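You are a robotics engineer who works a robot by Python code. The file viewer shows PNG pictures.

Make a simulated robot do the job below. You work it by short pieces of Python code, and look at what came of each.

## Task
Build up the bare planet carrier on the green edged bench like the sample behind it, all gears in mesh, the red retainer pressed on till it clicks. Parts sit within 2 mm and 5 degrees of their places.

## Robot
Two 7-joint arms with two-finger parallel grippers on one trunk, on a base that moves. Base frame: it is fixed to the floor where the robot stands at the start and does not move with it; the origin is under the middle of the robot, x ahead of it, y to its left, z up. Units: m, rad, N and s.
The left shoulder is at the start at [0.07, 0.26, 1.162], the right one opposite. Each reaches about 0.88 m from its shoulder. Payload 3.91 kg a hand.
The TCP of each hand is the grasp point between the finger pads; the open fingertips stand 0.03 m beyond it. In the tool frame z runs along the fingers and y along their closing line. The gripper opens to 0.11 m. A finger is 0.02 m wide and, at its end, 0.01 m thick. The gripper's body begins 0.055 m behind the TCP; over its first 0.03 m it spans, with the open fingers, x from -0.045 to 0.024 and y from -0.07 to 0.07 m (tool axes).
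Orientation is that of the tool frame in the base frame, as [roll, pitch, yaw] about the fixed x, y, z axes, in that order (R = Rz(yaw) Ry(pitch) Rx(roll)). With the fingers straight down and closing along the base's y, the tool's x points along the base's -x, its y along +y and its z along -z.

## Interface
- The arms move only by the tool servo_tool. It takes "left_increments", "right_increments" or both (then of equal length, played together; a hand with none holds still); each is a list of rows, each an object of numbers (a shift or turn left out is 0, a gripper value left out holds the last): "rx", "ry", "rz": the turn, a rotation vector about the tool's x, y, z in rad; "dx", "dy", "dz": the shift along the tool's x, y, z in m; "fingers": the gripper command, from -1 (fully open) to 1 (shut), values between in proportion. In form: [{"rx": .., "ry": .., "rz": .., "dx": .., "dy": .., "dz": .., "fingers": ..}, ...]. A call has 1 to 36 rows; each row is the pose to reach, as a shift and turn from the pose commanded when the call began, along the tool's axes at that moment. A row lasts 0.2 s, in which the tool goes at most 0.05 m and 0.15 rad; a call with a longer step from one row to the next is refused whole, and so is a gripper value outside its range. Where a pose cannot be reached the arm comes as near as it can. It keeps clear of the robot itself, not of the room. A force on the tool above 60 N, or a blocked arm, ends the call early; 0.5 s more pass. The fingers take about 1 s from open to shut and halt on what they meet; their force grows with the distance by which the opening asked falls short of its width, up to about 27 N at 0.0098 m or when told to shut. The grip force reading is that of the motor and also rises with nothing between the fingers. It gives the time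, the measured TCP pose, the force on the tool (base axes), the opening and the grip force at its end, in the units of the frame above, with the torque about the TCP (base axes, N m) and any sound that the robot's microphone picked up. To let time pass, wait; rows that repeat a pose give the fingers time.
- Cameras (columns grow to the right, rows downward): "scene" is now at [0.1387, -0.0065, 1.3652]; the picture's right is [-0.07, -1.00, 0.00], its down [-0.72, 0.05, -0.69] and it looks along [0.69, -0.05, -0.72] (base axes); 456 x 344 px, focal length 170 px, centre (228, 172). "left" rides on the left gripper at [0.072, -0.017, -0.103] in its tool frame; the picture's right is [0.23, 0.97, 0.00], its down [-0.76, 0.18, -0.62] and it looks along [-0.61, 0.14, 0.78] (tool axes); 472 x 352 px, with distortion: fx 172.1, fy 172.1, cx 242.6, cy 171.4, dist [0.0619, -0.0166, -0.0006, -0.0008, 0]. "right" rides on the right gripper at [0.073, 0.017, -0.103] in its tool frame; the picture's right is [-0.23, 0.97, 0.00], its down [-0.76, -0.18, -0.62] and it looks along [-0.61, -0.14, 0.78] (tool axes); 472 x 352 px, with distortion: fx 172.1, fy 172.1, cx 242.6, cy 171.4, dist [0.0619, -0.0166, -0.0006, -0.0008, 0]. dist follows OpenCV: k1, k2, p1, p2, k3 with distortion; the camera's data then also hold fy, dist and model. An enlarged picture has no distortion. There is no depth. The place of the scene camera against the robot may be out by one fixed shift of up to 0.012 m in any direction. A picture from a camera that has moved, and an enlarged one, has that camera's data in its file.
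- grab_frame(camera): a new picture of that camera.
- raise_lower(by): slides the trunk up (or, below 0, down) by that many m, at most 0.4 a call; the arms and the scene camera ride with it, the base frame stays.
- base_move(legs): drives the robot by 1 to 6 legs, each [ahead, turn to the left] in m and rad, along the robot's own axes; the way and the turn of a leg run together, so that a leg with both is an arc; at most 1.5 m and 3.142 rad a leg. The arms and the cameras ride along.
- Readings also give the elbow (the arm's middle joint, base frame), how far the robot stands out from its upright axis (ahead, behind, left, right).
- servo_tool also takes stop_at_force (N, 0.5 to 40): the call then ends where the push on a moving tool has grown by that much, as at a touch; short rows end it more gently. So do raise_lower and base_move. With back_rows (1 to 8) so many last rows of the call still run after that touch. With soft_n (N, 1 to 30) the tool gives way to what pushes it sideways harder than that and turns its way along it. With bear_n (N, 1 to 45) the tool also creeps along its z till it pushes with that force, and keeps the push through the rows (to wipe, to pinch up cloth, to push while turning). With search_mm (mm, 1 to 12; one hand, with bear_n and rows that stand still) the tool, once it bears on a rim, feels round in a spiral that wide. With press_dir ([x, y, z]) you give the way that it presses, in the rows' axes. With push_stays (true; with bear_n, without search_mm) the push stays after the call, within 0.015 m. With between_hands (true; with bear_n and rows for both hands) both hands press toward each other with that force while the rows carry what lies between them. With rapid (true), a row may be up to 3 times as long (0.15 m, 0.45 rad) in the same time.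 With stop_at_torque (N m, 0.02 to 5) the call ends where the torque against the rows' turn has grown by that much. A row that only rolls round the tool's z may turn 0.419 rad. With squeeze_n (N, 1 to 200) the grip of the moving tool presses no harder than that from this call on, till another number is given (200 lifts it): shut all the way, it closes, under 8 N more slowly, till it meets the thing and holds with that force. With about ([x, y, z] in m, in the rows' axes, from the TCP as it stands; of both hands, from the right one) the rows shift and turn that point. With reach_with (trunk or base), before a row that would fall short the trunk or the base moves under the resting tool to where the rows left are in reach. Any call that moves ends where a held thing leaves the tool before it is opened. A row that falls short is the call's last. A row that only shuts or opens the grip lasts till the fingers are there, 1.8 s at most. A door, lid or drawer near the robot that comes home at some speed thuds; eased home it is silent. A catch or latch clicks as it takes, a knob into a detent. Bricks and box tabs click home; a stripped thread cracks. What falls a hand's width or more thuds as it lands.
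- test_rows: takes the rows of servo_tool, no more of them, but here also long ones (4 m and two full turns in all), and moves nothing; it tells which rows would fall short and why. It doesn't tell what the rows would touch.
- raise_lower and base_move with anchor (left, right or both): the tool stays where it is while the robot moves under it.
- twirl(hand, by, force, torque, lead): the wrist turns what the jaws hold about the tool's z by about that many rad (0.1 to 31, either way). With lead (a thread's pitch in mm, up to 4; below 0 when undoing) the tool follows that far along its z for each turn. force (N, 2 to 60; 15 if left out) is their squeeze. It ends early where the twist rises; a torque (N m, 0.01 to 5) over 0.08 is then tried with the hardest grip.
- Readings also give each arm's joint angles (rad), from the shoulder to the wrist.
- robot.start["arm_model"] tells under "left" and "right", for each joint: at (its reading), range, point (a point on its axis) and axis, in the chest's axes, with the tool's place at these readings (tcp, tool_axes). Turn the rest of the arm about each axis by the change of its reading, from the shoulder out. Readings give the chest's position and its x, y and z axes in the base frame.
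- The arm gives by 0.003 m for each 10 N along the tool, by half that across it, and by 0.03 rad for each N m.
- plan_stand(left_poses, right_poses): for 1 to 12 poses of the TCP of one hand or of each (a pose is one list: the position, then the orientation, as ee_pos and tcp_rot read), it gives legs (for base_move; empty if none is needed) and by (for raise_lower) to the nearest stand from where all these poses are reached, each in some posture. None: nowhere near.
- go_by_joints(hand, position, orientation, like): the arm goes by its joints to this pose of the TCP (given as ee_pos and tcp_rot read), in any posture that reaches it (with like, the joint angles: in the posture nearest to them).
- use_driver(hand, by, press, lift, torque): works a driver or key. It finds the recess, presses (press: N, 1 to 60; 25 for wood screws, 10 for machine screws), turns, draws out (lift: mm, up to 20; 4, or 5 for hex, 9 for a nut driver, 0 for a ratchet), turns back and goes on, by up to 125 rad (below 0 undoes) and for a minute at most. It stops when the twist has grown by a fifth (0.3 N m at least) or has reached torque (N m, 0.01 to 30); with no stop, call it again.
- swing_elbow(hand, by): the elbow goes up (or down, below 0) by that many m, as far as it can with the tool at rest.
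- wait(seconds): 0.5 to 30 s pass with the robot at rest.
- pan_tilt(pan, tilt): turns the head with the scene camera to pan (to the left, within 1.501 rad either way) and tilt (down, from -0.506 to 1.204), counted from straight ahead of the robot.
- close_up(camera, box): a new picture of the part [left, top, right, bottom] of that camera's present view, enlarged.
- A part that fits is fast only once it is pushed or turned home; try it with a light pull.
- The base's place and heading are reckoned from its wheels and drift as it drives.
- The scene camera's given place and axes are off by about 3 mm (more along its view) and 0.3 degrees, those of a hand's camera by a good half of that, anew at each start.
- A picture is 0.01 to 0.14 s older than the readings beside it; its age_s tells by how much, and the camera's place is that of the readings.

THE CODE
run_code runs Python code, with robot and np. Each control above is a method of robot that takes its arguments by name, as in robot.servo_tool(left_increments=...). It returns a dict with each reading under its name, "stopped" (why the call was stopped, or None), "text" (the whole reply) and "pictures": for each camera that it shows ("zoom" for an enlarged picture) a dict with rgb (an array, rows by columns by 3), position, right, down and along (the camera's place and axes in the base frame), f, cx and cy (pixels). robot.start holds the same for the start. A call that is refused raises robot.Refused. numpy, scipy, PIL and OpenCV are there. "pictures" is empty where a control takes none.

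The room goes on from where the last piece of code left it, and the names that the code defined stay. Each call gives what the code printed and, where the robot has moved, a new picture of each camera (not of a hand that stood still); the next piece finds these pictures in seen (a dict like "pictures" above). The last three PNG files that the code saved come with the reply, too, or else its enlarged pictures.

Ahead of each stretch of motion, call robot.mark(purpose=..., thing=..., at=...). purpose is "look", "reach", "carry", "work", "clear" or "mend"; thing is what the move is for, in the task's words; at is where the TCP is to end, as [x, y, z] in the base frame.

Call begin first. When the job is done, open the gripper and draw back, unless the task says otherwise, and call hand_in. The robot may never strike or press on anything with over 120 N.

Request:
begin()

```text
The code runs in /workdir/runs/start0.
time_s: 0.0
left_ee_pos: [0.5613, 0.1659, 1.1379]
left_tcp_rot: [3.14, 0.001, 3.141]
left_contact_force: [0.3, -0.6, -0.2]
left_moment: [0.03, -0.01, 0.0]
left_grip_width: 0.1099
left_grasp_force: 0.1
left_joint angles: [2.251, 0.234, -2.009, 1.393, -1.459, 0.691, 2.618]
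left_elbow: [0.3698, 0.3189, 1.3897]
right_ee_pos: [0.3442, -0.1755, 1.1773]
right_tcp_rot: [3.14, 0.002, -3.141]
right_contact_force: [-1.1, 0.4, -0.5]
right_moment: [0.01, 0.01, -0.01]
right_grip_width: 0.11
right_grasp_force: 0.0
right_joint angles: [2.396, 0.527, -1.511, 2.257, -1.438, 0.848, -2.899]
right_elbow: [0.2992, -0.4228, 1.4167]
trunk travel left (down, up): [-0.672, 0.268]
robot x, y, heading: [0.0016, -0.0027, -0.0]
stands out: [0.616, 0.284, 0.4, 0.487]
chest position: [0.0009, 0.0007, 1.1611]
chest axes: [[1.0, 0.0, -0.0002], [0.0, 1.0, 0.0], [0.0002, 0.0, 1.0]]
head pan, tilt: [-0.073, 0.805]
at 0 s; pictures: scene, right, left
```

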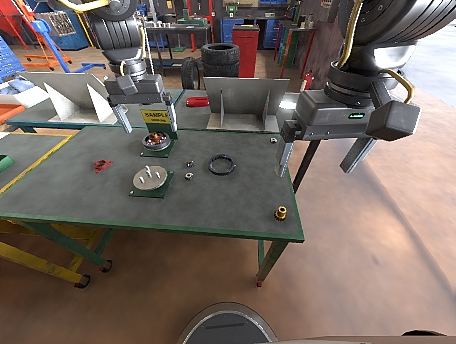

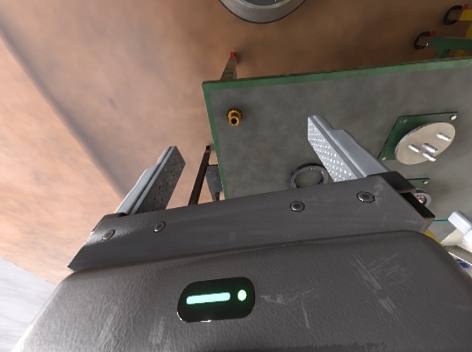

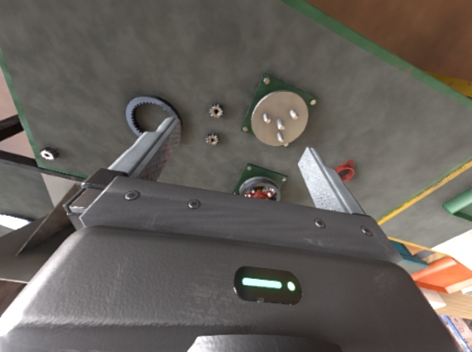

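```python
from PIL import Image
import json
print(robot.start.keys())
print({k:v for k,v in robot.start.items() if k not in('pictures','text')})
for c,p in robot.start['pictures'].items():
    print(c,{k:v for k,v in p.items() if k!='rgb'})
def cu(cam,box,name=None):
    r=robot.close_up(camera=cam,box=box)
    p=r['pictures']['zoom']
    if name: Image.fromarray(p['rgb']).save(name)
    return p
p=cu('scene',[120,110,196,167],'a.png'); print({k:v for k,v in p.items() if k!='rgb'},p['rgb'].shape)
p=cu('scene',[120,150,204,213],'b.png')
p=cu('scene',[80,100,310,250],'c.png')
```

```text
dict_keys(['stopped', 'text', 'time_s', 'left_ee_pos', 'left_tcp_rot', 'left_contact_force', 'left_moment', 'left_grip_width', 'left_grasp_force', 'left_joint angles', 'left_elbow', 'right_ee_pos', 'right_tcp_rot', 'right_contact_force', 'right_moment', 'right_grip_width', 'right_grasp_force', 'right_joint angles', 'right_elbow', 'trunk travel left (down, up)', 'robot x, y, heading', 'stands out', 'chest position', 'chest axes', 'head pan, tilt', 'pictures', 'arm_model'])
{'stopped': None, 'time_s': 0.0, 'left_ee_pos': [0.5613, 0.1659, 1.1379], 'left_tcp_rot': [3.14, 0.001, 3.141], 'left_contact_force': [0.3, -0.6, -0.2], 'left_moment': [0.03, -0.01, 0.0], 'left_grip_width': 0.1099, 'left_grasp_force': 0.1, 'left_joint angles': [2.251, 0.234, -2.009, 1.393, -1.459, 0.691, 2.618], 'left_elbow': [0.3698, 0.3189, 1.3897], 'right_ee_pos': [0.3442, -0.1755, 1.1773], 'right_tcp_rot': [3.14, 0.002, -3.141], 'right_contact_force': [-1.1, 0.4, -0.5], 'right_moment': [0.01, 0.01, -0.01], 'right_grip_width': 0.11, 'right_grasp_force': 0.0, 'right_joint angles': [2.396, 0.527, -1.511, 2.257, -1.438, 0.848, -2.899], 'right_elbow': [0.2992, -0.4228, 1.4167], 'trunk travel left (down, up)': [-0.672, 0.268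], 'robot x, y, heading': [0.0016, -0.0027, -0.0], 'stands out': [0.616, 0.284, 0.4, 0.487], 'chest position': [0.0009, 0.0007, 1.1611], 'chest axes': [[1.0, 0.0, -0.0002], [0.0, 1.0, 0.0], [0.0002, 0.0, 1.0]], 'head pan, tilt': [-0.073, 0.805], 'arm_model': {'left': {'at': [2.25182, 0.23422, -2.00852, 1.39225, -1.45997, 0.69132, 2.61869], 'range': [[-1.15192, 2.96706], [-0.40143, 2.56563], [-2.56563, 2.56563], [0.03491, 2.51327], [-1.46608, 1.46608], [-2.00713, 2.00713], [-3.00197, 3.00197]], 'point': [[0.0698, 0.1878, 0.0001], [0.0698, 0.2602, 0.0001], [0.1556, 0.2865, 0.0696], [0.3691, 0.3207, 0.2257], [0.5191, 0.141, 0.2258], [0.562, 0.1656, 0.1661], [0.562, 0.1656, 0.1111]], 'axis': [[0.0, -1.0, 0.0], [-0.6297, 0.0, 0.7768], [-0.7556, -0.232, -0.6125], [0.494, 0.4122, -0.7656], [-0.6673, -0.3848, -0.6377], [-0.4994, 0.8664, -0.0002], [-0.0003, 0.0001, 1.0]], 'slides': [False, False, False, False, False, False, False], 'tcp': [0.562, 0.1656, -0.0239], 'tool_axes': [[-1.0, 0.0, -0.0003], [0.0, 1.0, -0.0001], [0.0003, -0.0001, -1.0]]}, 'right': {'at': [2.39651, 0.52639, -1.51111, 2.25671, -1.43798, 0.84753, -2.89882], 'range': [[-1.15192, 2.96706], [-0.40143, 2.56563], [-2.56563, 2.56563], [0.03491, 2.51327], [-1.46608, 1.46608], [-2.00713, 2.00713], [-3.00197, 3.00197]], 'point': [[0.0698, -0.1877, 0.0001], [0.0698, -0.2601, 0.0001], [0.1363, -0.3171, 0.0723], [0.3008, -0.4235, 0.2533], [0.2877, -0.1897, 0.2566], [0.3442, -0.1756, 0.2054], [0.3443, -0.1755, 0.1504]], 'axis': [[0.0, -1.0, 0.0], [0.7352, 0.0, -0.6779], [0.5861, -0.5025, 0.6356], [-0.7542, -0.0515, 0.6546], [0.6411, 0.1578, 0.751], [-0.2407, 0.9706, 0.0015], [0.0017, 0.002, -1.0]], 'slides': [False, False, False, False, False, False, False], 'tcp': [0.3445, -0.1753, 0.0155], 'tool_axes': [[-1.0, -0.0003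, -0.0017], [-0.0003, 1.0, 0.002], [0.0017, 0.002, -1.0]]}}}
scene {'position': array([ 0.1387, -0.0065,  1.3652]), 'right': array([-0.0731, -0.9973,  0.    ]), 'down': array([-0.7186,  0.0527, -0.6934]), 'along': array([ 0.6916, -0.0507, -0.7205]), 'f': 170.5, 'cx': 228.0, 'cy': 172.0, 'age_s': 0.044}
right {'position': array([ 0.2723, -0.1566,  1.2794]), 'right': array([0.2268, 0.9739, 0.0027]), 'down': array([ 0.7598, -0.1787,  0.625 ]), 'along': array([ 0.6092, -0.1397, -0.7806]), 'f': 172.1, 'cx': 242.6, 'cy': 171.4, 'fy': 172.1, 'dist': array([ 0.0619, -0.0166, -0.0006, -0.0008,  0.    ]), 'model': 'radial', 'age_s': 0.032}
left {'position': array([0.4907, 0.1489, 1.2416]), 'right': array([-2.274e-01,  9.738e-01, -1.000e-04]), 'down': array([0.7622, 0.178 , 0.6223]), 'along': array([ 0.6061,  0.1415, -0.7827]), 'f': 172.1, 'cx': 242.6, 'cy': 171.4, 'fy': 172.1, 'dist': array([ 0.0619, -0.0166, -0.0006, -0.0008,  0.    ]), 'model': 'radial', 'age_s': 0.035}
{'position': array([ 0.1387, -0.0065,  1.3652]), 'right': array([-0.0731, -0.9973,  0.    ]), 'down': array([-0.7186,  0.0527, -0.6934]), 'along': array([ 0.6916, -0.0507, -0.7205]), 'f': 1023.0, 'cx': 648.0, 'cy': 373.0, 'age_s': 0.044} (344, 456, 3)
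at 0 s; pictures: a.png, b.png, c.png
```

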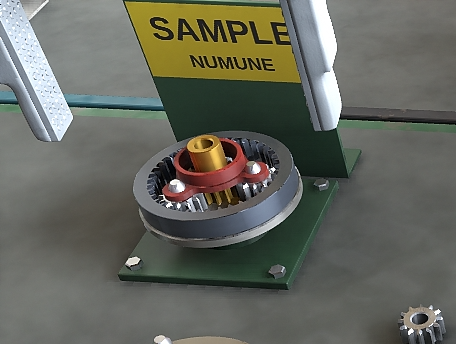

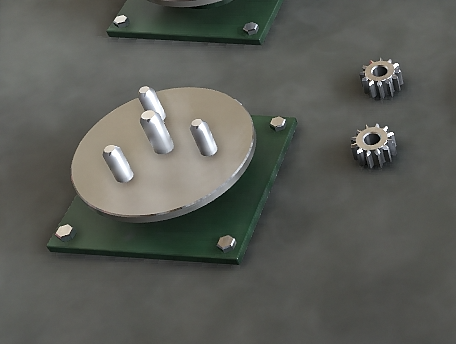

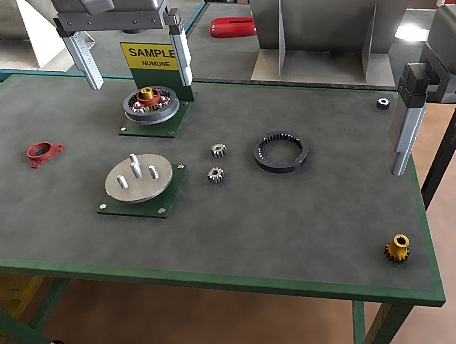

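```python
import cv2
def zc(cam,u,v,z=6):
    W,H=(456,344) if cam=='scene' else (472,352)
    w,h=W/z,H/z
    l=min(max(u-w/2,0),W-w); t=min(max(v-h/2,0),H-h)
    return cu(cam,[l,t,l+w,t+h])
def mont(ps,name,cols=2,scale=1):
    ims=[p['rgb'] if isinstance(p,dict) else p for p in ps]
    H=max(i.shape[0] for i in ims);W=max(i.shape[1] for i in ims)
    rows=(len(ims)+cols-1)//cols
    M=np.zeros((rows*H,cols*W,3),np.uint8)
    for k,i in enumerate(ims):
        M[(k//cols)*H:(k//cols)*H+i.shape[0],(k%cols)*W:(k%cols)*W+i.shape[1]]=i
    if scale!=1: M=cv2.resize(M,None,fx=scale,fy=scale,interpolation=cv2.INTER_CUBIC)
    Image.fromarray(M).save(name)
S={}
for n,(u,v) in dict(ret=(102,166),ring=(221,164),pl=(189,170),far=(273,140),sun=(281,213),car=(151,180),samp=(157,142)).items():
    S[n]=zc('scene',u,v)
mont([S[k] for k in ['ret','ring','pl','far','sun','samp']],'a.png',2,1.5)
L={}
for n,(u,v) in dict(ret=(345,171),ring=(150,118),pl=(214,124),far=(49,154),car=(280,117),samp=(260,185)).items():
    L[n]=zc('left',u,v,5)
mont(list(L.values()),'b.png',2,1.5)
R={}
for n,(u,v) in dict(sun=(234,117),ring=(310,178),car=(425,143),samp=(420,190)).items():
    R[n]=zc('right',u,v,6)
mont(list(R.values()),'c.png',2,1.5)
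```

```text
at 0 s; pictures: a.png, b.png, c.png
```

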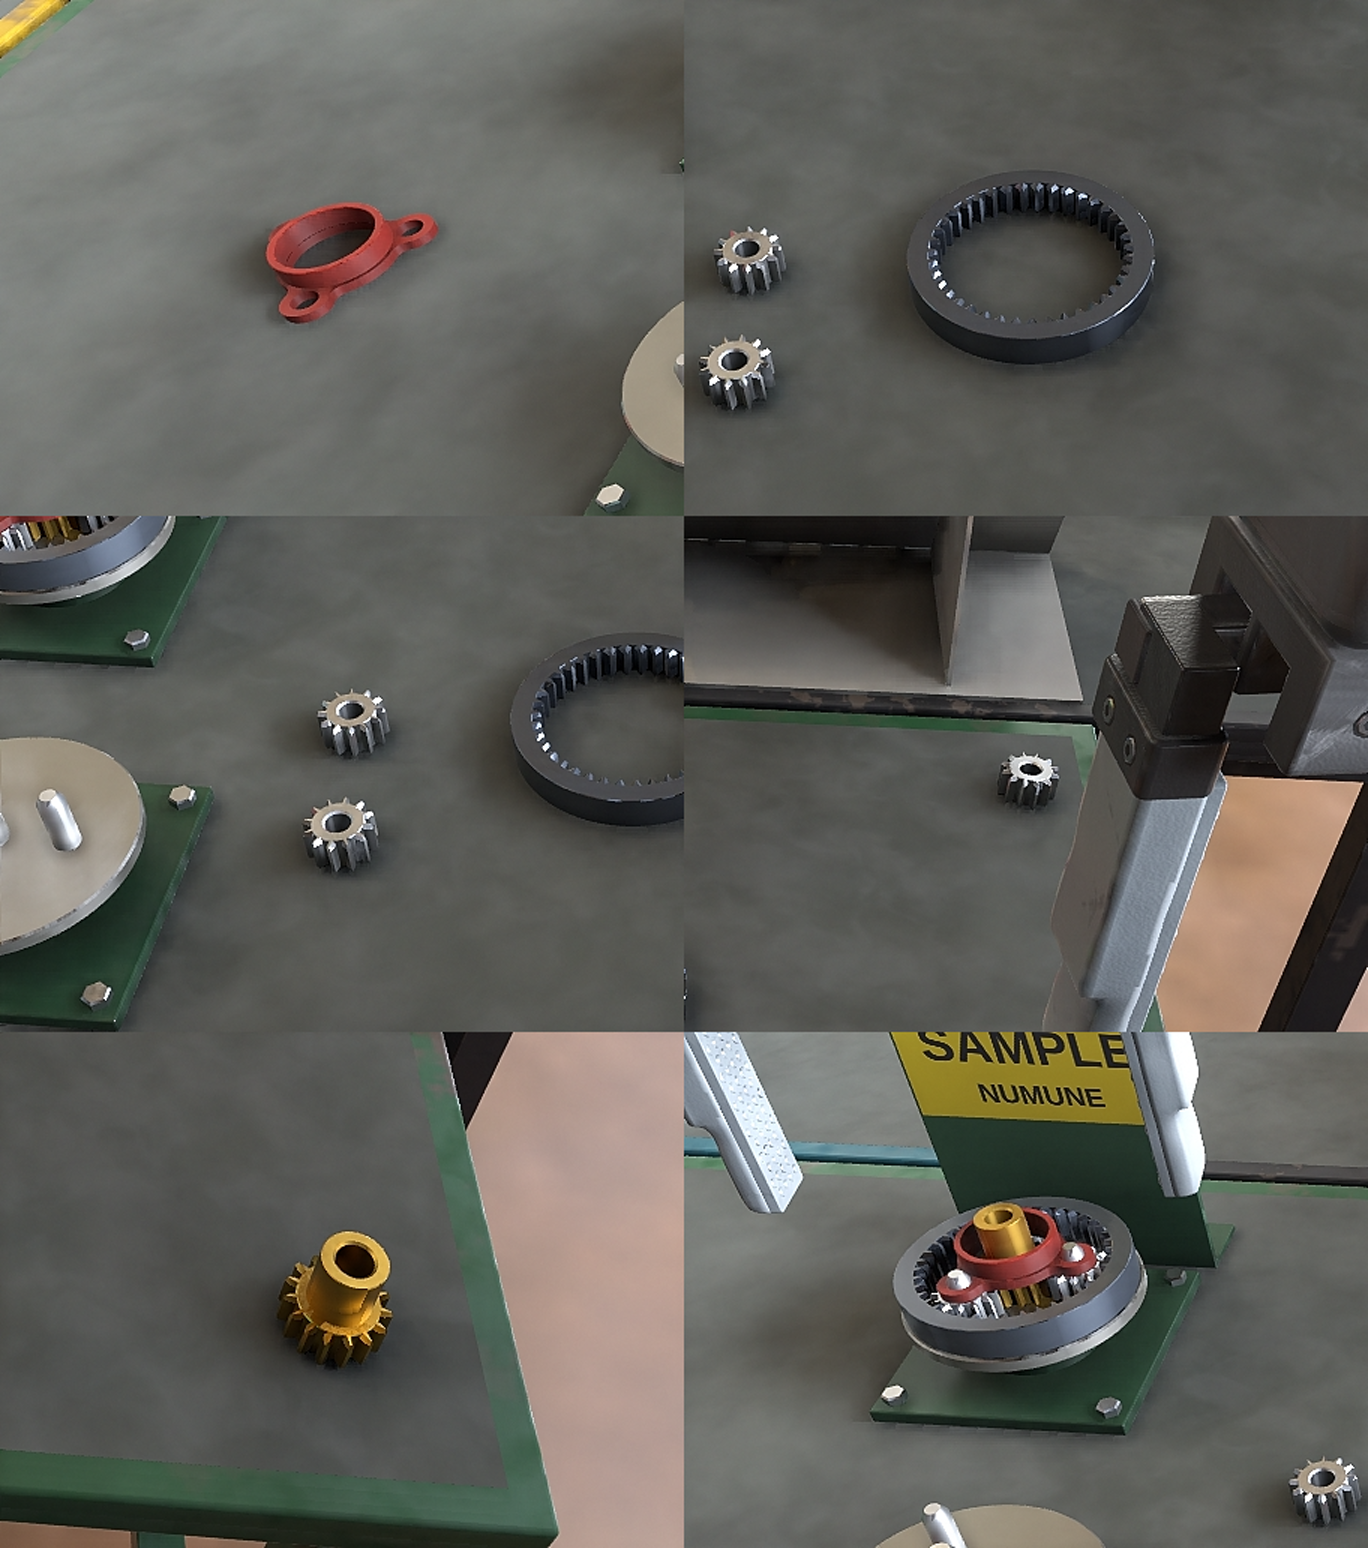

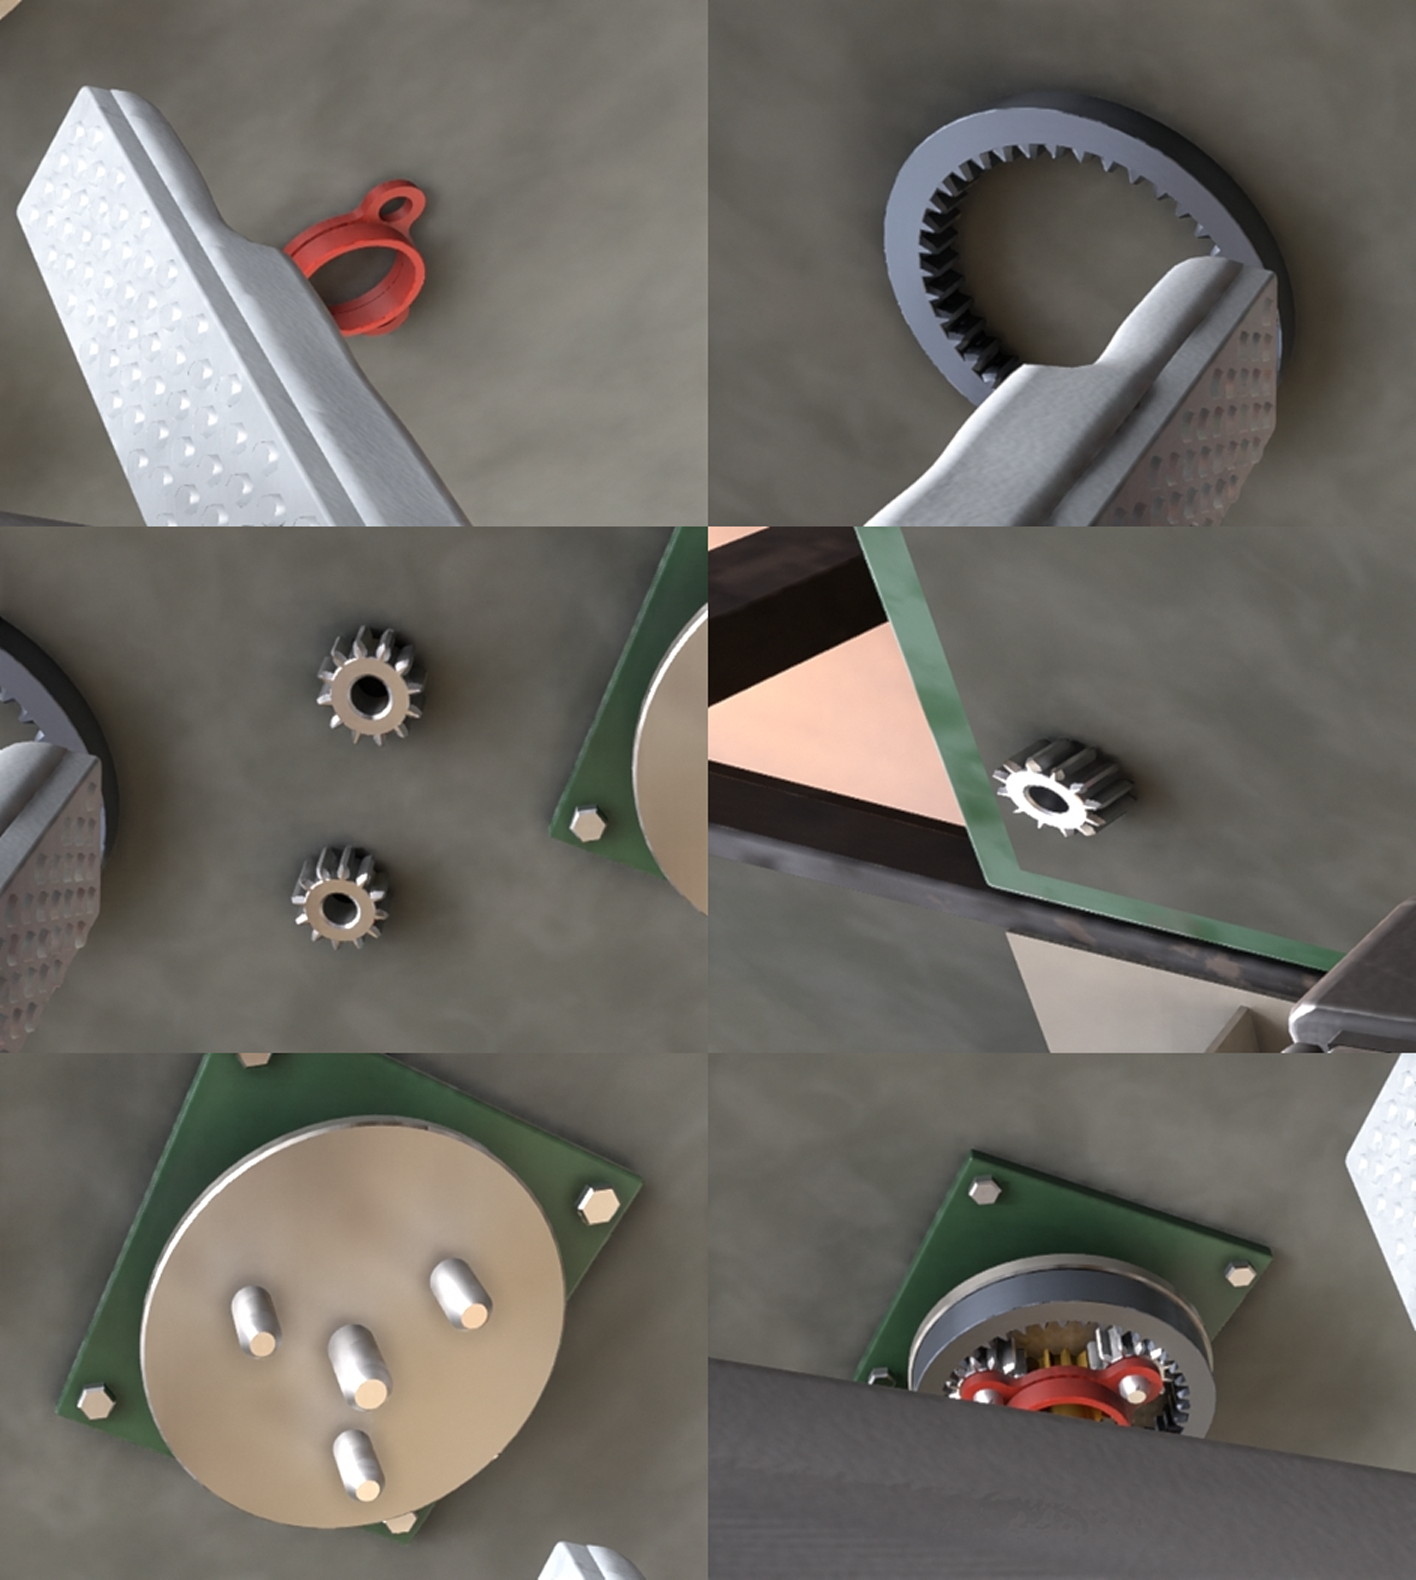

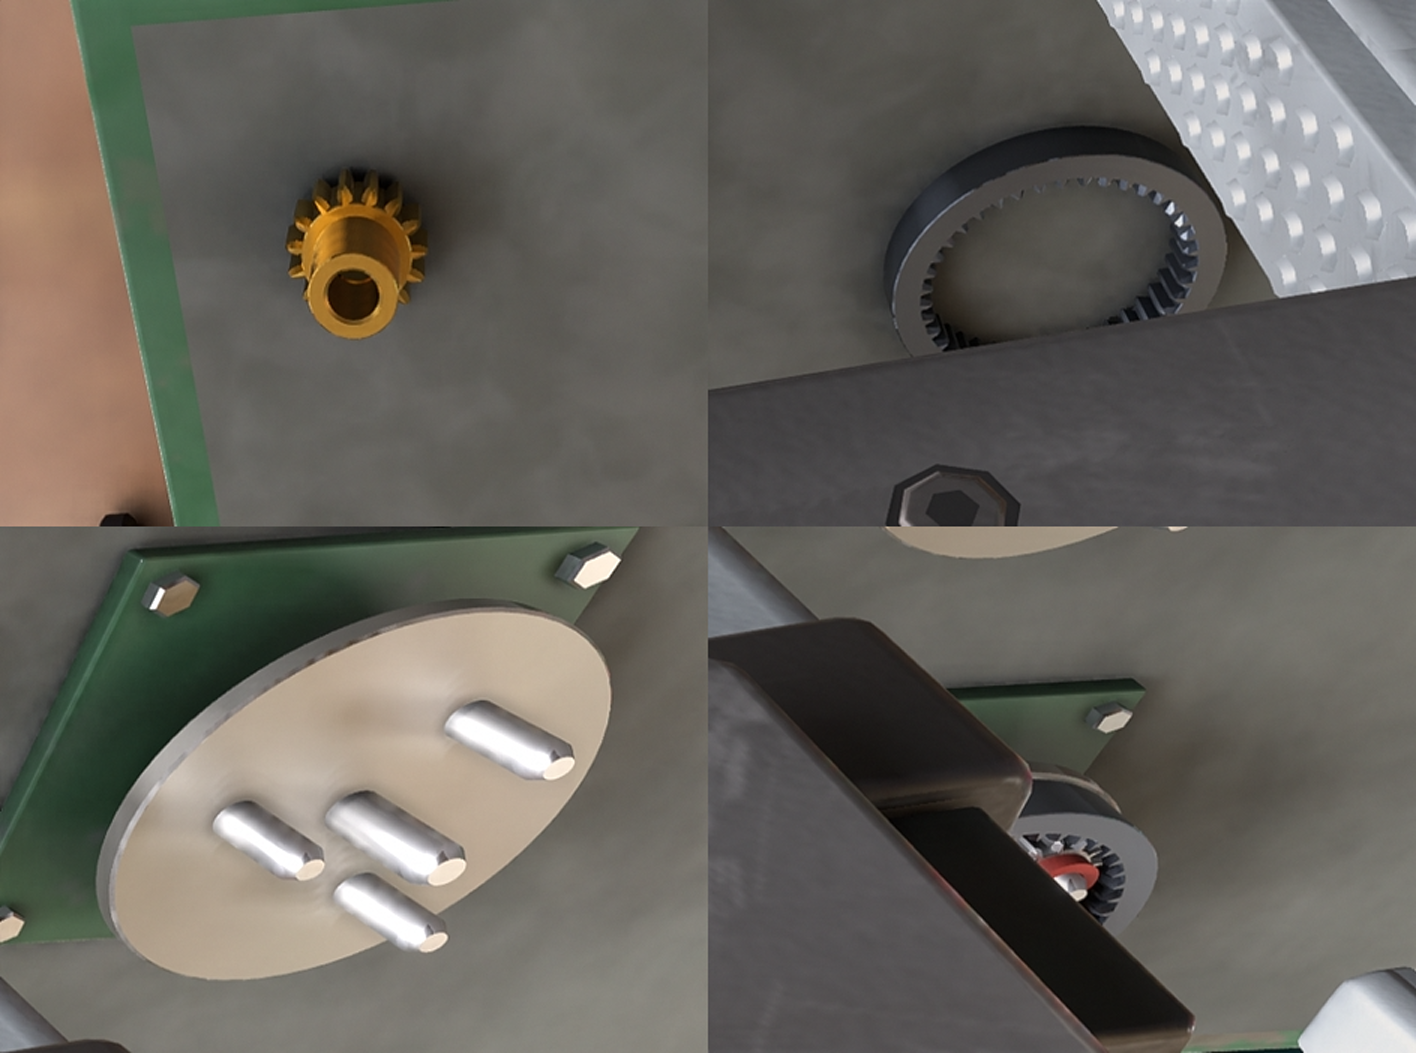

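```python
def ray(p,u,v):
    if 'dist' in p and p.get('dist') is not None and np.any(p['dist']):
        K=np.array([[p['f'],0,p['cx']],[0,p.get('fy',p['f']),p['cy']],[0,0,1]])
        x,y=cv2.undistortPoints(np.array([[[u,v]]],float),K,np.array(p['dist'],float))[0,0]
    else:
        x,y=(u-p['cx'])/p['f'],(v-p['cy'])/p.get('fy',p['f'])
    d=np.array(p['along'])+x*np.array(p['right'])+y*np.array(p['down'])
    return np.array(p['position'],float),d/np.linalg.norm(d)
def proj(p,X):
    X=np.atleast_2d(X)-p['position']
    x=X@p['right']/(X@p['along']);y=X@p['down']/(X@p['along'])
    if 'dist' in p and p.get('dist') is not None and np.any(p['dist']):
        k1,k2,p1,p2,k3=p['dist'];r2=x*x+y*y;g=1+k1*r2+k2*r2*r2+k3*r2**3
        x,y=x*g+2*p1*x*y+p2*(r2+2*x*x),y*g+p1*(r2+2*y*y)+2*p2*x*y
    return np.c_[p['cx']+p['f']*x,p['cy']+p.get('fy',p['f'])*y]
def tri(obs):
    A=np.zeros((3,3));b=np.zeros(3);rs=[]
    for p,u,v in obs:
        o,d=ray(p,u,v);M=np.eye(3)-np.outer(d,d);A+=M;b+=M@o;rs.append((o,M))
    X=np.linalg.solve(A,b)
    return X,[round(1000*np.linalg.norm(M@(X-o)),1) for o,M in rs]
def onz(p,u,v,z):
    o,d=ray(p,u,v);return o+d*(z-o[2])/d[2]
np.set_printoptions(precision=4,suppress=True,linewidth=150)
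print(S['car']['rgb'].shape,L['car']['rgb'].shape,R['car']['rgb'].shape)
print({k:v for k,v in L['car'].items() if k!='rgb'})
def mm(D,k,x,y,W,H,s=1.5): return (D[k],(x/s)%W,(y/s)%H)
l=lambda k,x,y:mm(L,k,x,y,472,351); r_=lambda k,x,y:mm(R,k,x,y,472,351); s=lambda k,x,y:mm(S,k,x,y,456,344)
for n,o in dict(pinR=[l('car',263,1343),r_('car',310,869)],pinL=[l('car',474,1316),r_('car',558,768)],pinC=[l('car',371,1392),r_('car',447,871)],pinF=[l('car',367,1490),r_('car',433,942)]).items():
    print(n,tri(o))
print('sun',tri([s('sun',355,1259),r_('sun',352,295)]))
print('p1',tri([s('pl',338,822),l('pl',370,697)]))
print('p2',tri([s('pl',351,710),l('pl',341,909)]))
print('p3',tri([s('far',1030,768),l('far',1046,799)]))
mont([S['car'],S['samp']],'a.png',1,3)
```

```text
(344, 456, 3) (351, 472, 3) (351, 472, 3)
{'position': array([0.4907, 0.1489, 1.2416]), 'right': array([-0.2274,  0.9738, -0.0001]), 'down': array([0.7622, 0.178 , 0.6223]), 'along': array([ 0.6061,  0.1415, -0.7827]), 'f': 871.0, 'cx': 49.6, 'cy': 446.2, 'age_s': 0.035}
pinR (array([0.6206, 0.2337, 0.8864]), [np.float64(0.2), np.float64(0.2)])
pinL (array([0.5997, 0.2886, 0.8864]), [np.float64(0.1), np.float64(0.1)])
pinC (array([0.6255, 0.2669, 0.892 ]), [np.float64(0.2), np.float64(0.2)])
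pinF (array([0.6575, 0.279 , 0.8869]), [np.float64(0.2), np.float64(0.2)])
sun (array([ 0.4404, -0.2179,  0.8488]), [np.float64(0.1), np.float64(0.1)])
p1 (array([0.6459, 0.1235, 0.8307]), [np.float64(2.3), np.float64(2.3)])
p2 (array([0.7216, 0.1235, 0.833 ]), [np.float64(1.9), np.float64(1.9)])
p3 (array([ 0.8723, -0.3024,  0.833 ]), [np.float64(0.2), np.float64(0.2)])
at 0 s; pictures: none, as the robot has not moved
```

View /workdir/runs/start0/a.png

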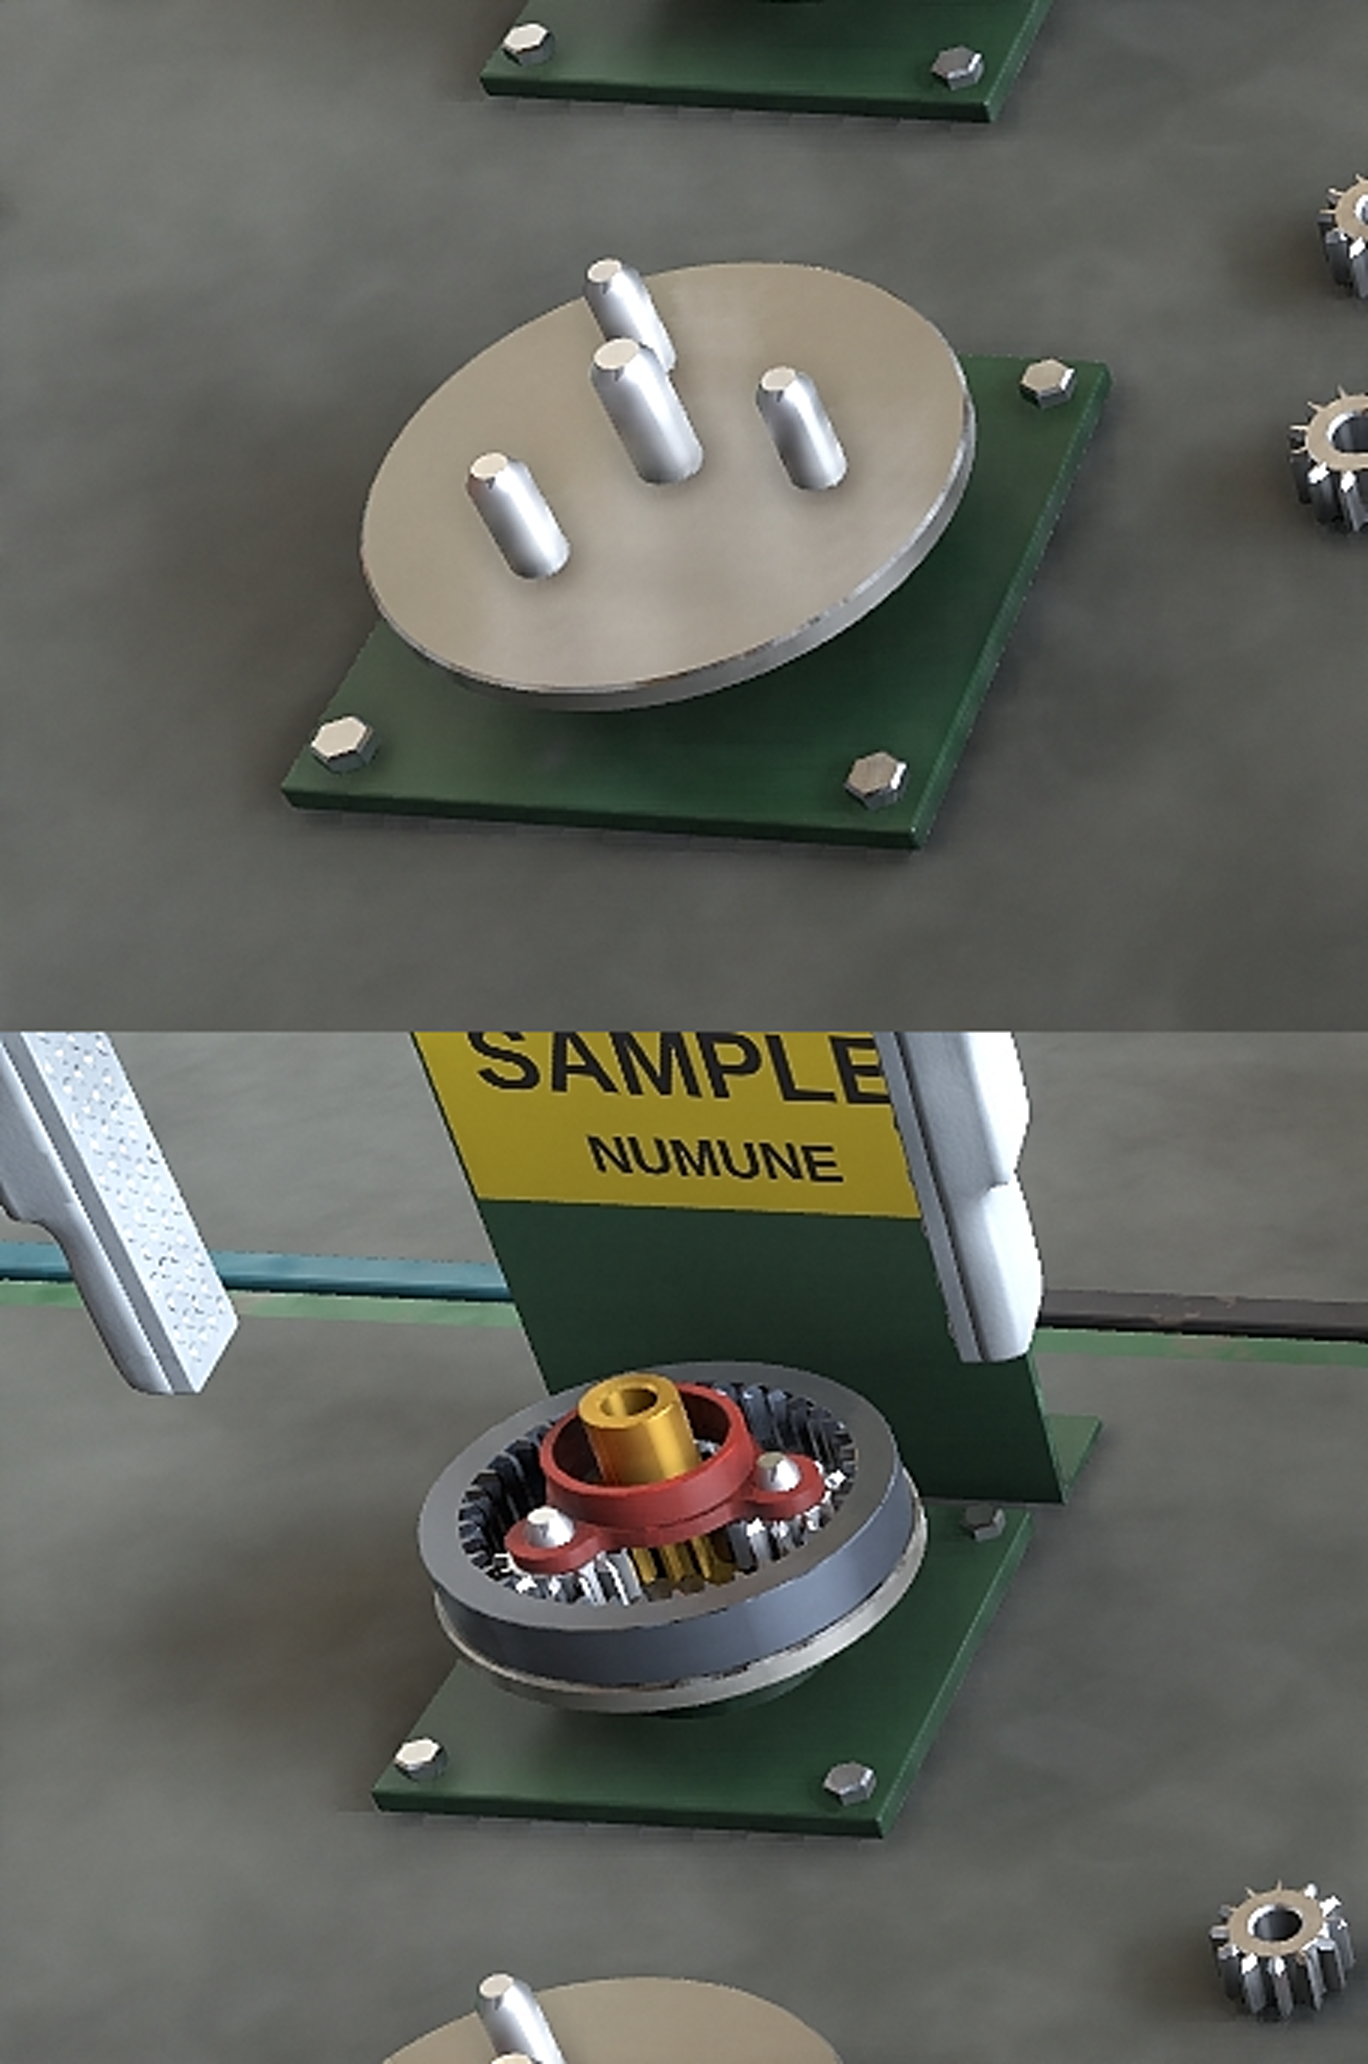

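```python
from scipy.optimize import least_squares
from scipy.spatial.transform import Rotation as Rot
sc=lambda x,y:(S['car'],x/3,y/3)
P=dict(pinR=[l('car',263,1343),r_('car',310,869),sc(778,379)],pinL=[l('car',474,1316),r_('car',558,768),sc(488,466)],pinC=[l('car',371,1392),r_('car',447,871),sc(616,353)],pinF=[l('car',367,1490),r_('car',433,942),sc(604,271)],
 bFL=[l('car',600,1207),r_('car',596,569),sc(339,737)],bFR=[r_('car',176,597),sc(874,773)],bBR=[l('car',95,1403),sc(1046,377)],
 sun=[s('sun',355,1259),r_('sun',352,295)],p1=[s('pl',338,822),l('pl',370,697)],p2=[s('pl',351,710),l('pl',341,909)],p3=[s('far',1030,768),l('far',1046,799)],
 sFL=[l('samp',1241,1275),r_('samp',1114,720),(S['samp'],417/3,(1753-1032)/3)],sFR=[l('samp',984,1192),(S['samp'],848/3,(1778-1032)/3)])
def isscene(p): return abs(p['position'][2]-1.3652)<1e-3
def adj(p,t,w=(0,0,0)):
    q=dict(p);Rm=Rot.from_rotvec(w).as_matrix()
    q['position']=p['position']+np.array(t)
    for k in('right','down','along'): q[k]=Rm@p[k]
    return q
def cam_id(p): return 0 if isscene(p) else (1 if p['position'][1]>0 else 2)
def res(x,out=False):
    r=[];o_={}
    for n,obs in P.items():
        ob=[(adj(p,x[6*cam_id(p):6*cam_id(p)+3],x[6*cam_id(p)+3:6*cam_id(p)+6]),u,v) for p,u,v in obs]
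        X,_=tri(ob);o_[n]=X
        for p,u,v in ob: r+=list((proj(p,X)[0]-[u,v])/0.7)
    r+=[(o_['p1'][2]-o_['p2'][2])/3e-4,(o_['p1'][2]-o_['p3'][2])/3e-4]+[(o_['bFL'][2]-o_[k][2])/3e-4 for k in('bFR','bBR','sFL','sFR')]
    r+=list(x/np.array([.007]*3+[.004]*3+([.0015]*3+[.003]*3)*2))
    return o_ if out else np.array(r)
sol=least_squares(res,np.zeros(18),x_scale=1e-3);print(sol.x.reshape(3,6),sol.cost)
for k,v in res(sol.x,True).items(): print(k,v)
X0=sol.x.copy()
fix0=lambda p:adj(p,X0[6*cam_id(p):6*cam_id(p)+3],X0[6*cam_id(p)+3:6*cam_id(p)+6])
def crop(p,u,v,h,s):
    # returns picture dict for an upscaled crop
    M=np.array([[s,0,-(u-h)*s+0.5*s-0.5],[0,s,-(v-h)*s+0.5*s-0.5]],float)
    q=dict(p);q['rgb']=cv2.warpAffine(p['rgb'],M,(int(2*h*s),int(2*h*s)),flags=cv2.INTER_CUBIC)
    q['f']=p['f']*s
    if 'fy' in p:q['fy']=p['fy']*s
    q['cx']=(p['cx']-(u-h))*s;q['cy']=(p['cy']-(v-h))*s
    return q
def circ(c,r,n=72,z=None):
    a=np.linspace(0,2*np.pi,n+1);return np.c_[c[0]+r*np.cos(a),c[1]+r*np.sin(a),np.full(n+1,c[2] if z is None else z)]
def draw(p,curves,col=(0,255,0)):
    q=dict(p);im=np.ascontiguousarray(p['rgb'].copy())
    for c in curves:
        uv=proj(p,c)-0.5
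        if len(uv)==1: cv2.circle(im,tuple(int(round(a*16)) for a in uv[0]),32,col,1,cv2.LINE_AA,4)
        else: cv2.polylines(im,[np.round(uv*16).astype(np.int32)],False,col,1,cv2.LINE_AA,4)
    q['rgb']=im;return q
def topview(p,c,half,px=600,z=None,gain=1):
    # orthographic resample of plane z; image right=-y, image up=+x
    z=c[2] if z is None else z
    g=((np.arange(px)+.5)/px*2-1)*half
    U,V=np.meshgrid(g,g)
    X=np.c_[(c[0]-V).ravel(),(c[1]-U).ravel(),np.full(px*px,z)]
    uv=(proj(p,X)-.5).astype(np.float32)
    im=cv2.remap(p['rgb'],uv[:,0].reshape(px,px),uv[:,1].reshape(px,px),cv2.INTER_CUBIC)
    if gain!=1: im=(255*(im/255.)**(1/gain)).astype(np.uint8)
    D=1000.
    return dict(rgb=im,position=np.array([c[0],c[1],z+D]),right=np.array([0,-1.,0]),down=np.array([-1.,0,0]),along=np.array([0,0,-1.]),f=D*px/2/half,cx=px/2,cy=px/2)
O=res(sol.x,True)
mont([topview(fix0(L['pl']),O['p1'],.025,500),topview(fix0(L['pl']),O['p2'],.025,500),topview(fix0(L['far']),O['p3'],.025,500),topview(fix0(S['pl']),O['p1'],.025,500),topview(fix0(S['pl']),O['p2'],.025,500),topview(fix0(S['far']),O['p3'],.025,500)],'d.png',3)
```

```text
[[ 0.0035 -0.0018 -0.0026  0.0009  0.0002 -0.0037]
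 [-0.0003  0.0004  0.0008  0.0006  0.0006  0.0001]
 [ 0.0001 -0.0003 -0.0007 -0.0002  0.001   0.0014]] 5.983332556938402
pinR [0.6213 0.2353 0.8837]
pinL [0.6004 0.2909 0.8833]
pinC [0.6263 0.2689 0.8891]
pinF [0.6587 0.2814 0.8835]
bFL [0.5773 0.3379 0.8242]
bFR [0.5584 0.2194 0.8244]
bBR [0.6762 0.2004 0.8244]
sun [ 0.4379 -0.217   0.8543]
p1 [0.6478 0.122  0.8285]
p2 [0.7253 0.122  0.8287]
p3 [ 0.8765 -0.3073  0.8285]
sFL [0.8162 0.3615 0.8243]
sFR [0.7978 0.243  0.8239]
at 0 s; pictures: d.png
```

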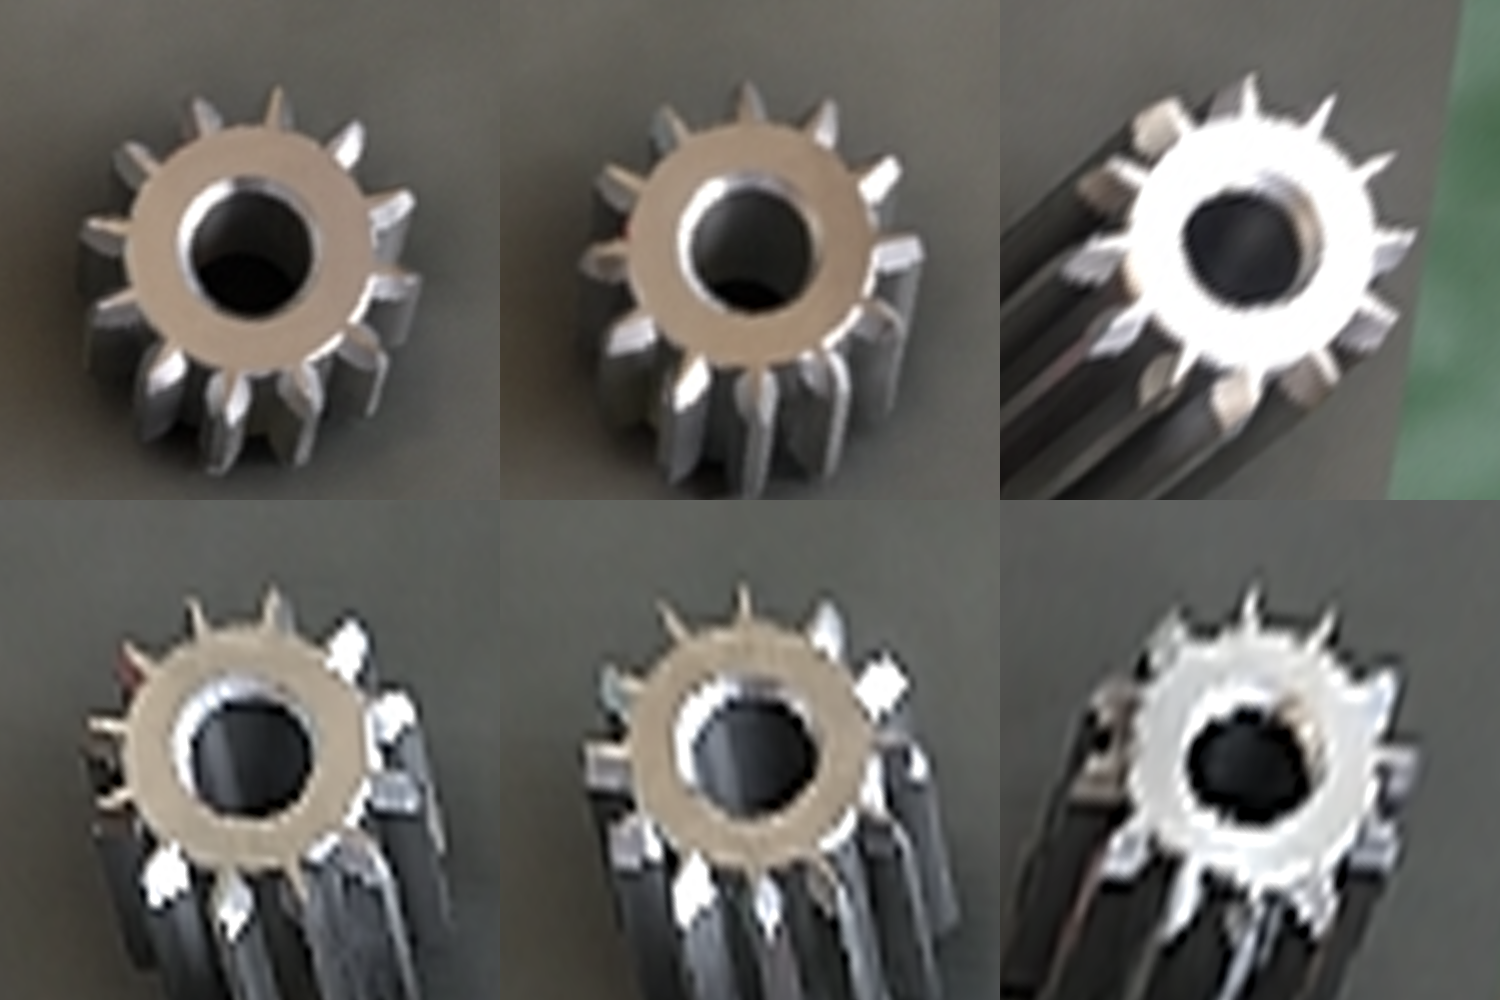

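```python
f=lambda o:(fix0(o[0]),o[1],o[2])
print('table corner inner', tri([f(s('sun',507,1486)),f(r_('sun',132,27))]))
print('table far corner inner', tri([f(s('far',1073,738)),f(l('far',1023,871))]))
print('plate corner top', tri([f(sc(916,831)),f(r_('car',135,553))]))
zt=0.8105
print('ring',onz(*f(s('ring',1030,253)),0.8285),'ret',onz(*f(s('ret',325,240)),0.826))
cr=onz(*f(s('ring',1030,250)),0.8285);ct=onz(*f(s('ret',325,240)),0.826)
mont([topview(fix0(S['ring']),cr,.08,500,gain=1.5),topview(fix0(L['ring']),cr,.08,500,gain=1.5),topview(fix0(R['ring']),cr,.08,500,gain=1.5),
topview(fix0(S['ret']),ct,.05,500),topview(fix0(L['ret']),ct,.05,500),topview(fix0(R['sun']),O['sun'],.025,500,z=.8285),
topview(fix0(S['car']),O['pinC'],.08,500,z=.852),topview(fix0(L['car']),O['pinC'],.08,500,z=.852),topview(fix0(R['car']),O['pinC'],.08,500,z=.852)],'d.png',3)
```

```text
table corner inner (array([ 0.3663, -0.2639,  0.8073]), [np.float64(0.2), np.float64(0.2)])
table far corner inner (array([ 0.939 , -0.3563,  0.8051]), [np.float64(0.6), np.float64(0.6)])
plate corner top (array([0.5462, 0.2098, 0.8173]), [np.float64(1.1), np.float64(1.1)])
ring [ 0.7107 -0.0216  0.8285] ret [0.753  0.5322 0.826 ]
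at 0 s; pictures: d.png
```

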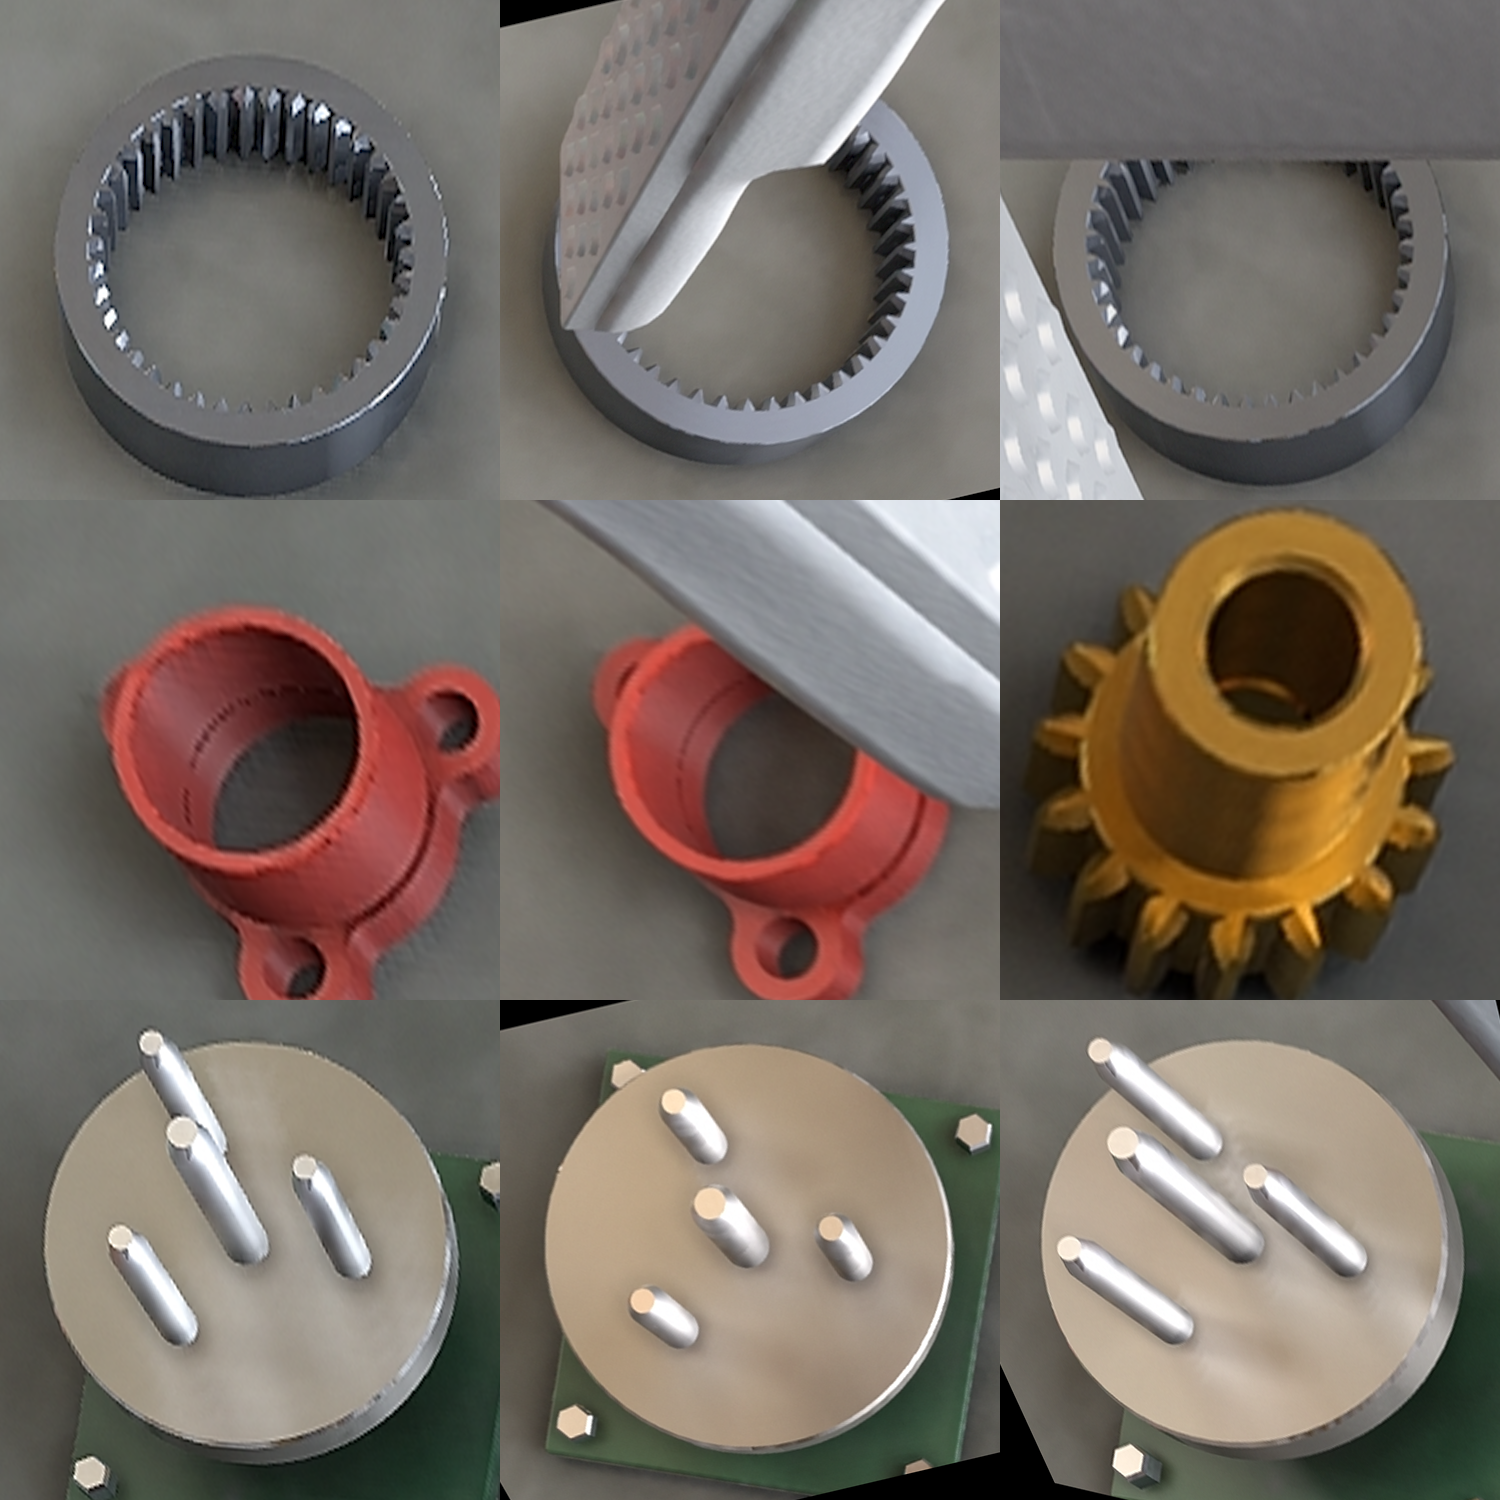

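```python
D2R=np.pi/180
def pose(x,y,z,psi): return [x,y,z,np.pi,0,float((np.pi+psi*D2R+np.pi)%(2*np.pi)-np.pi)]
LP=[pose(.648,.122,.841,5),pose(.725,.122,.841,-15),pose(.711,.033,.841,0),pose(.754,.535,.845,20),pose(.6587,.2814,.884,21),pose(.6004,.291,.884,-39),pose(.626,.269,.97,0),pose(.635,.323,.884,-9)]
RP=[pose(.438,-.217,.862,20),pose(.626,.269,.905,40),pose(.626,.269,.97,40),pose(.8765,-.307,.841,15),pose(.8765,-.307,.92,15),pose(.6213,.2353,.884,81),pose(.6213,.2353,.96,81)]
r=robot.plan_stand(left_poses=LP,right_poses=RP);print(r['text'])
r=robot.plan_stand(left_poses=LP);print(r['text'])
for p in RP: print(p, robot.plan_stand(right_poses=[p])['text'])
```

```text
legs: None
by: None
legs: [[0.0, 0.464], [0.1677, 0.0], [0.0, -0.464]]
by: -0.1
[0.438, -0.217, 0.862, 3.141592653589793, 0, -2.7925268031909276] legs: []
by: 0.0
[0.626, 0.269, 0.905, 3.141592653589793, 0, -2.443460952792061] legs: [[0.0, 0.588], [0.2704, 0.0], [0.0, -0.588]]
by: 0.0
[0.626, 0.269, 0.97, 3.141592653589793, 0, -2.443460952792061] legs: [[0.0, 0.983], [0.2704, 0.0], [0.0, -0.983]]
by: 0.0
[0.8765, -0.307, 0.841, 3.141592653589793, 0, -2.879793265790644] legs: [[0.0, 0.321], [0.2372, 0.0], [0.0, -0.059]]
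by: 0.0
[0.8765, -0.307, 0.92, 3.141592653589793, 0, -2.879793265790644] legs: [[0.0, 0.464], [0.3354, 0.0], [0.0, -0.464]]
by: 0.0
[0.6213, 0.2353, 0.884, 3.141592653589793, 0, -1.7278759594743862] legs: [[0.0, 0.785], [0.2121, 0.0], [0.0, -0.785]]
by: 0.0
[0.6213, 0.2353, 0.96, 3.141592653589793, 0, -1.7278759594743862] legs: [[0.0, 0.785], [0.2121, 0.0], [0.0, -0.785]]
by: 0.0
at 0 s; pictures: scene
```

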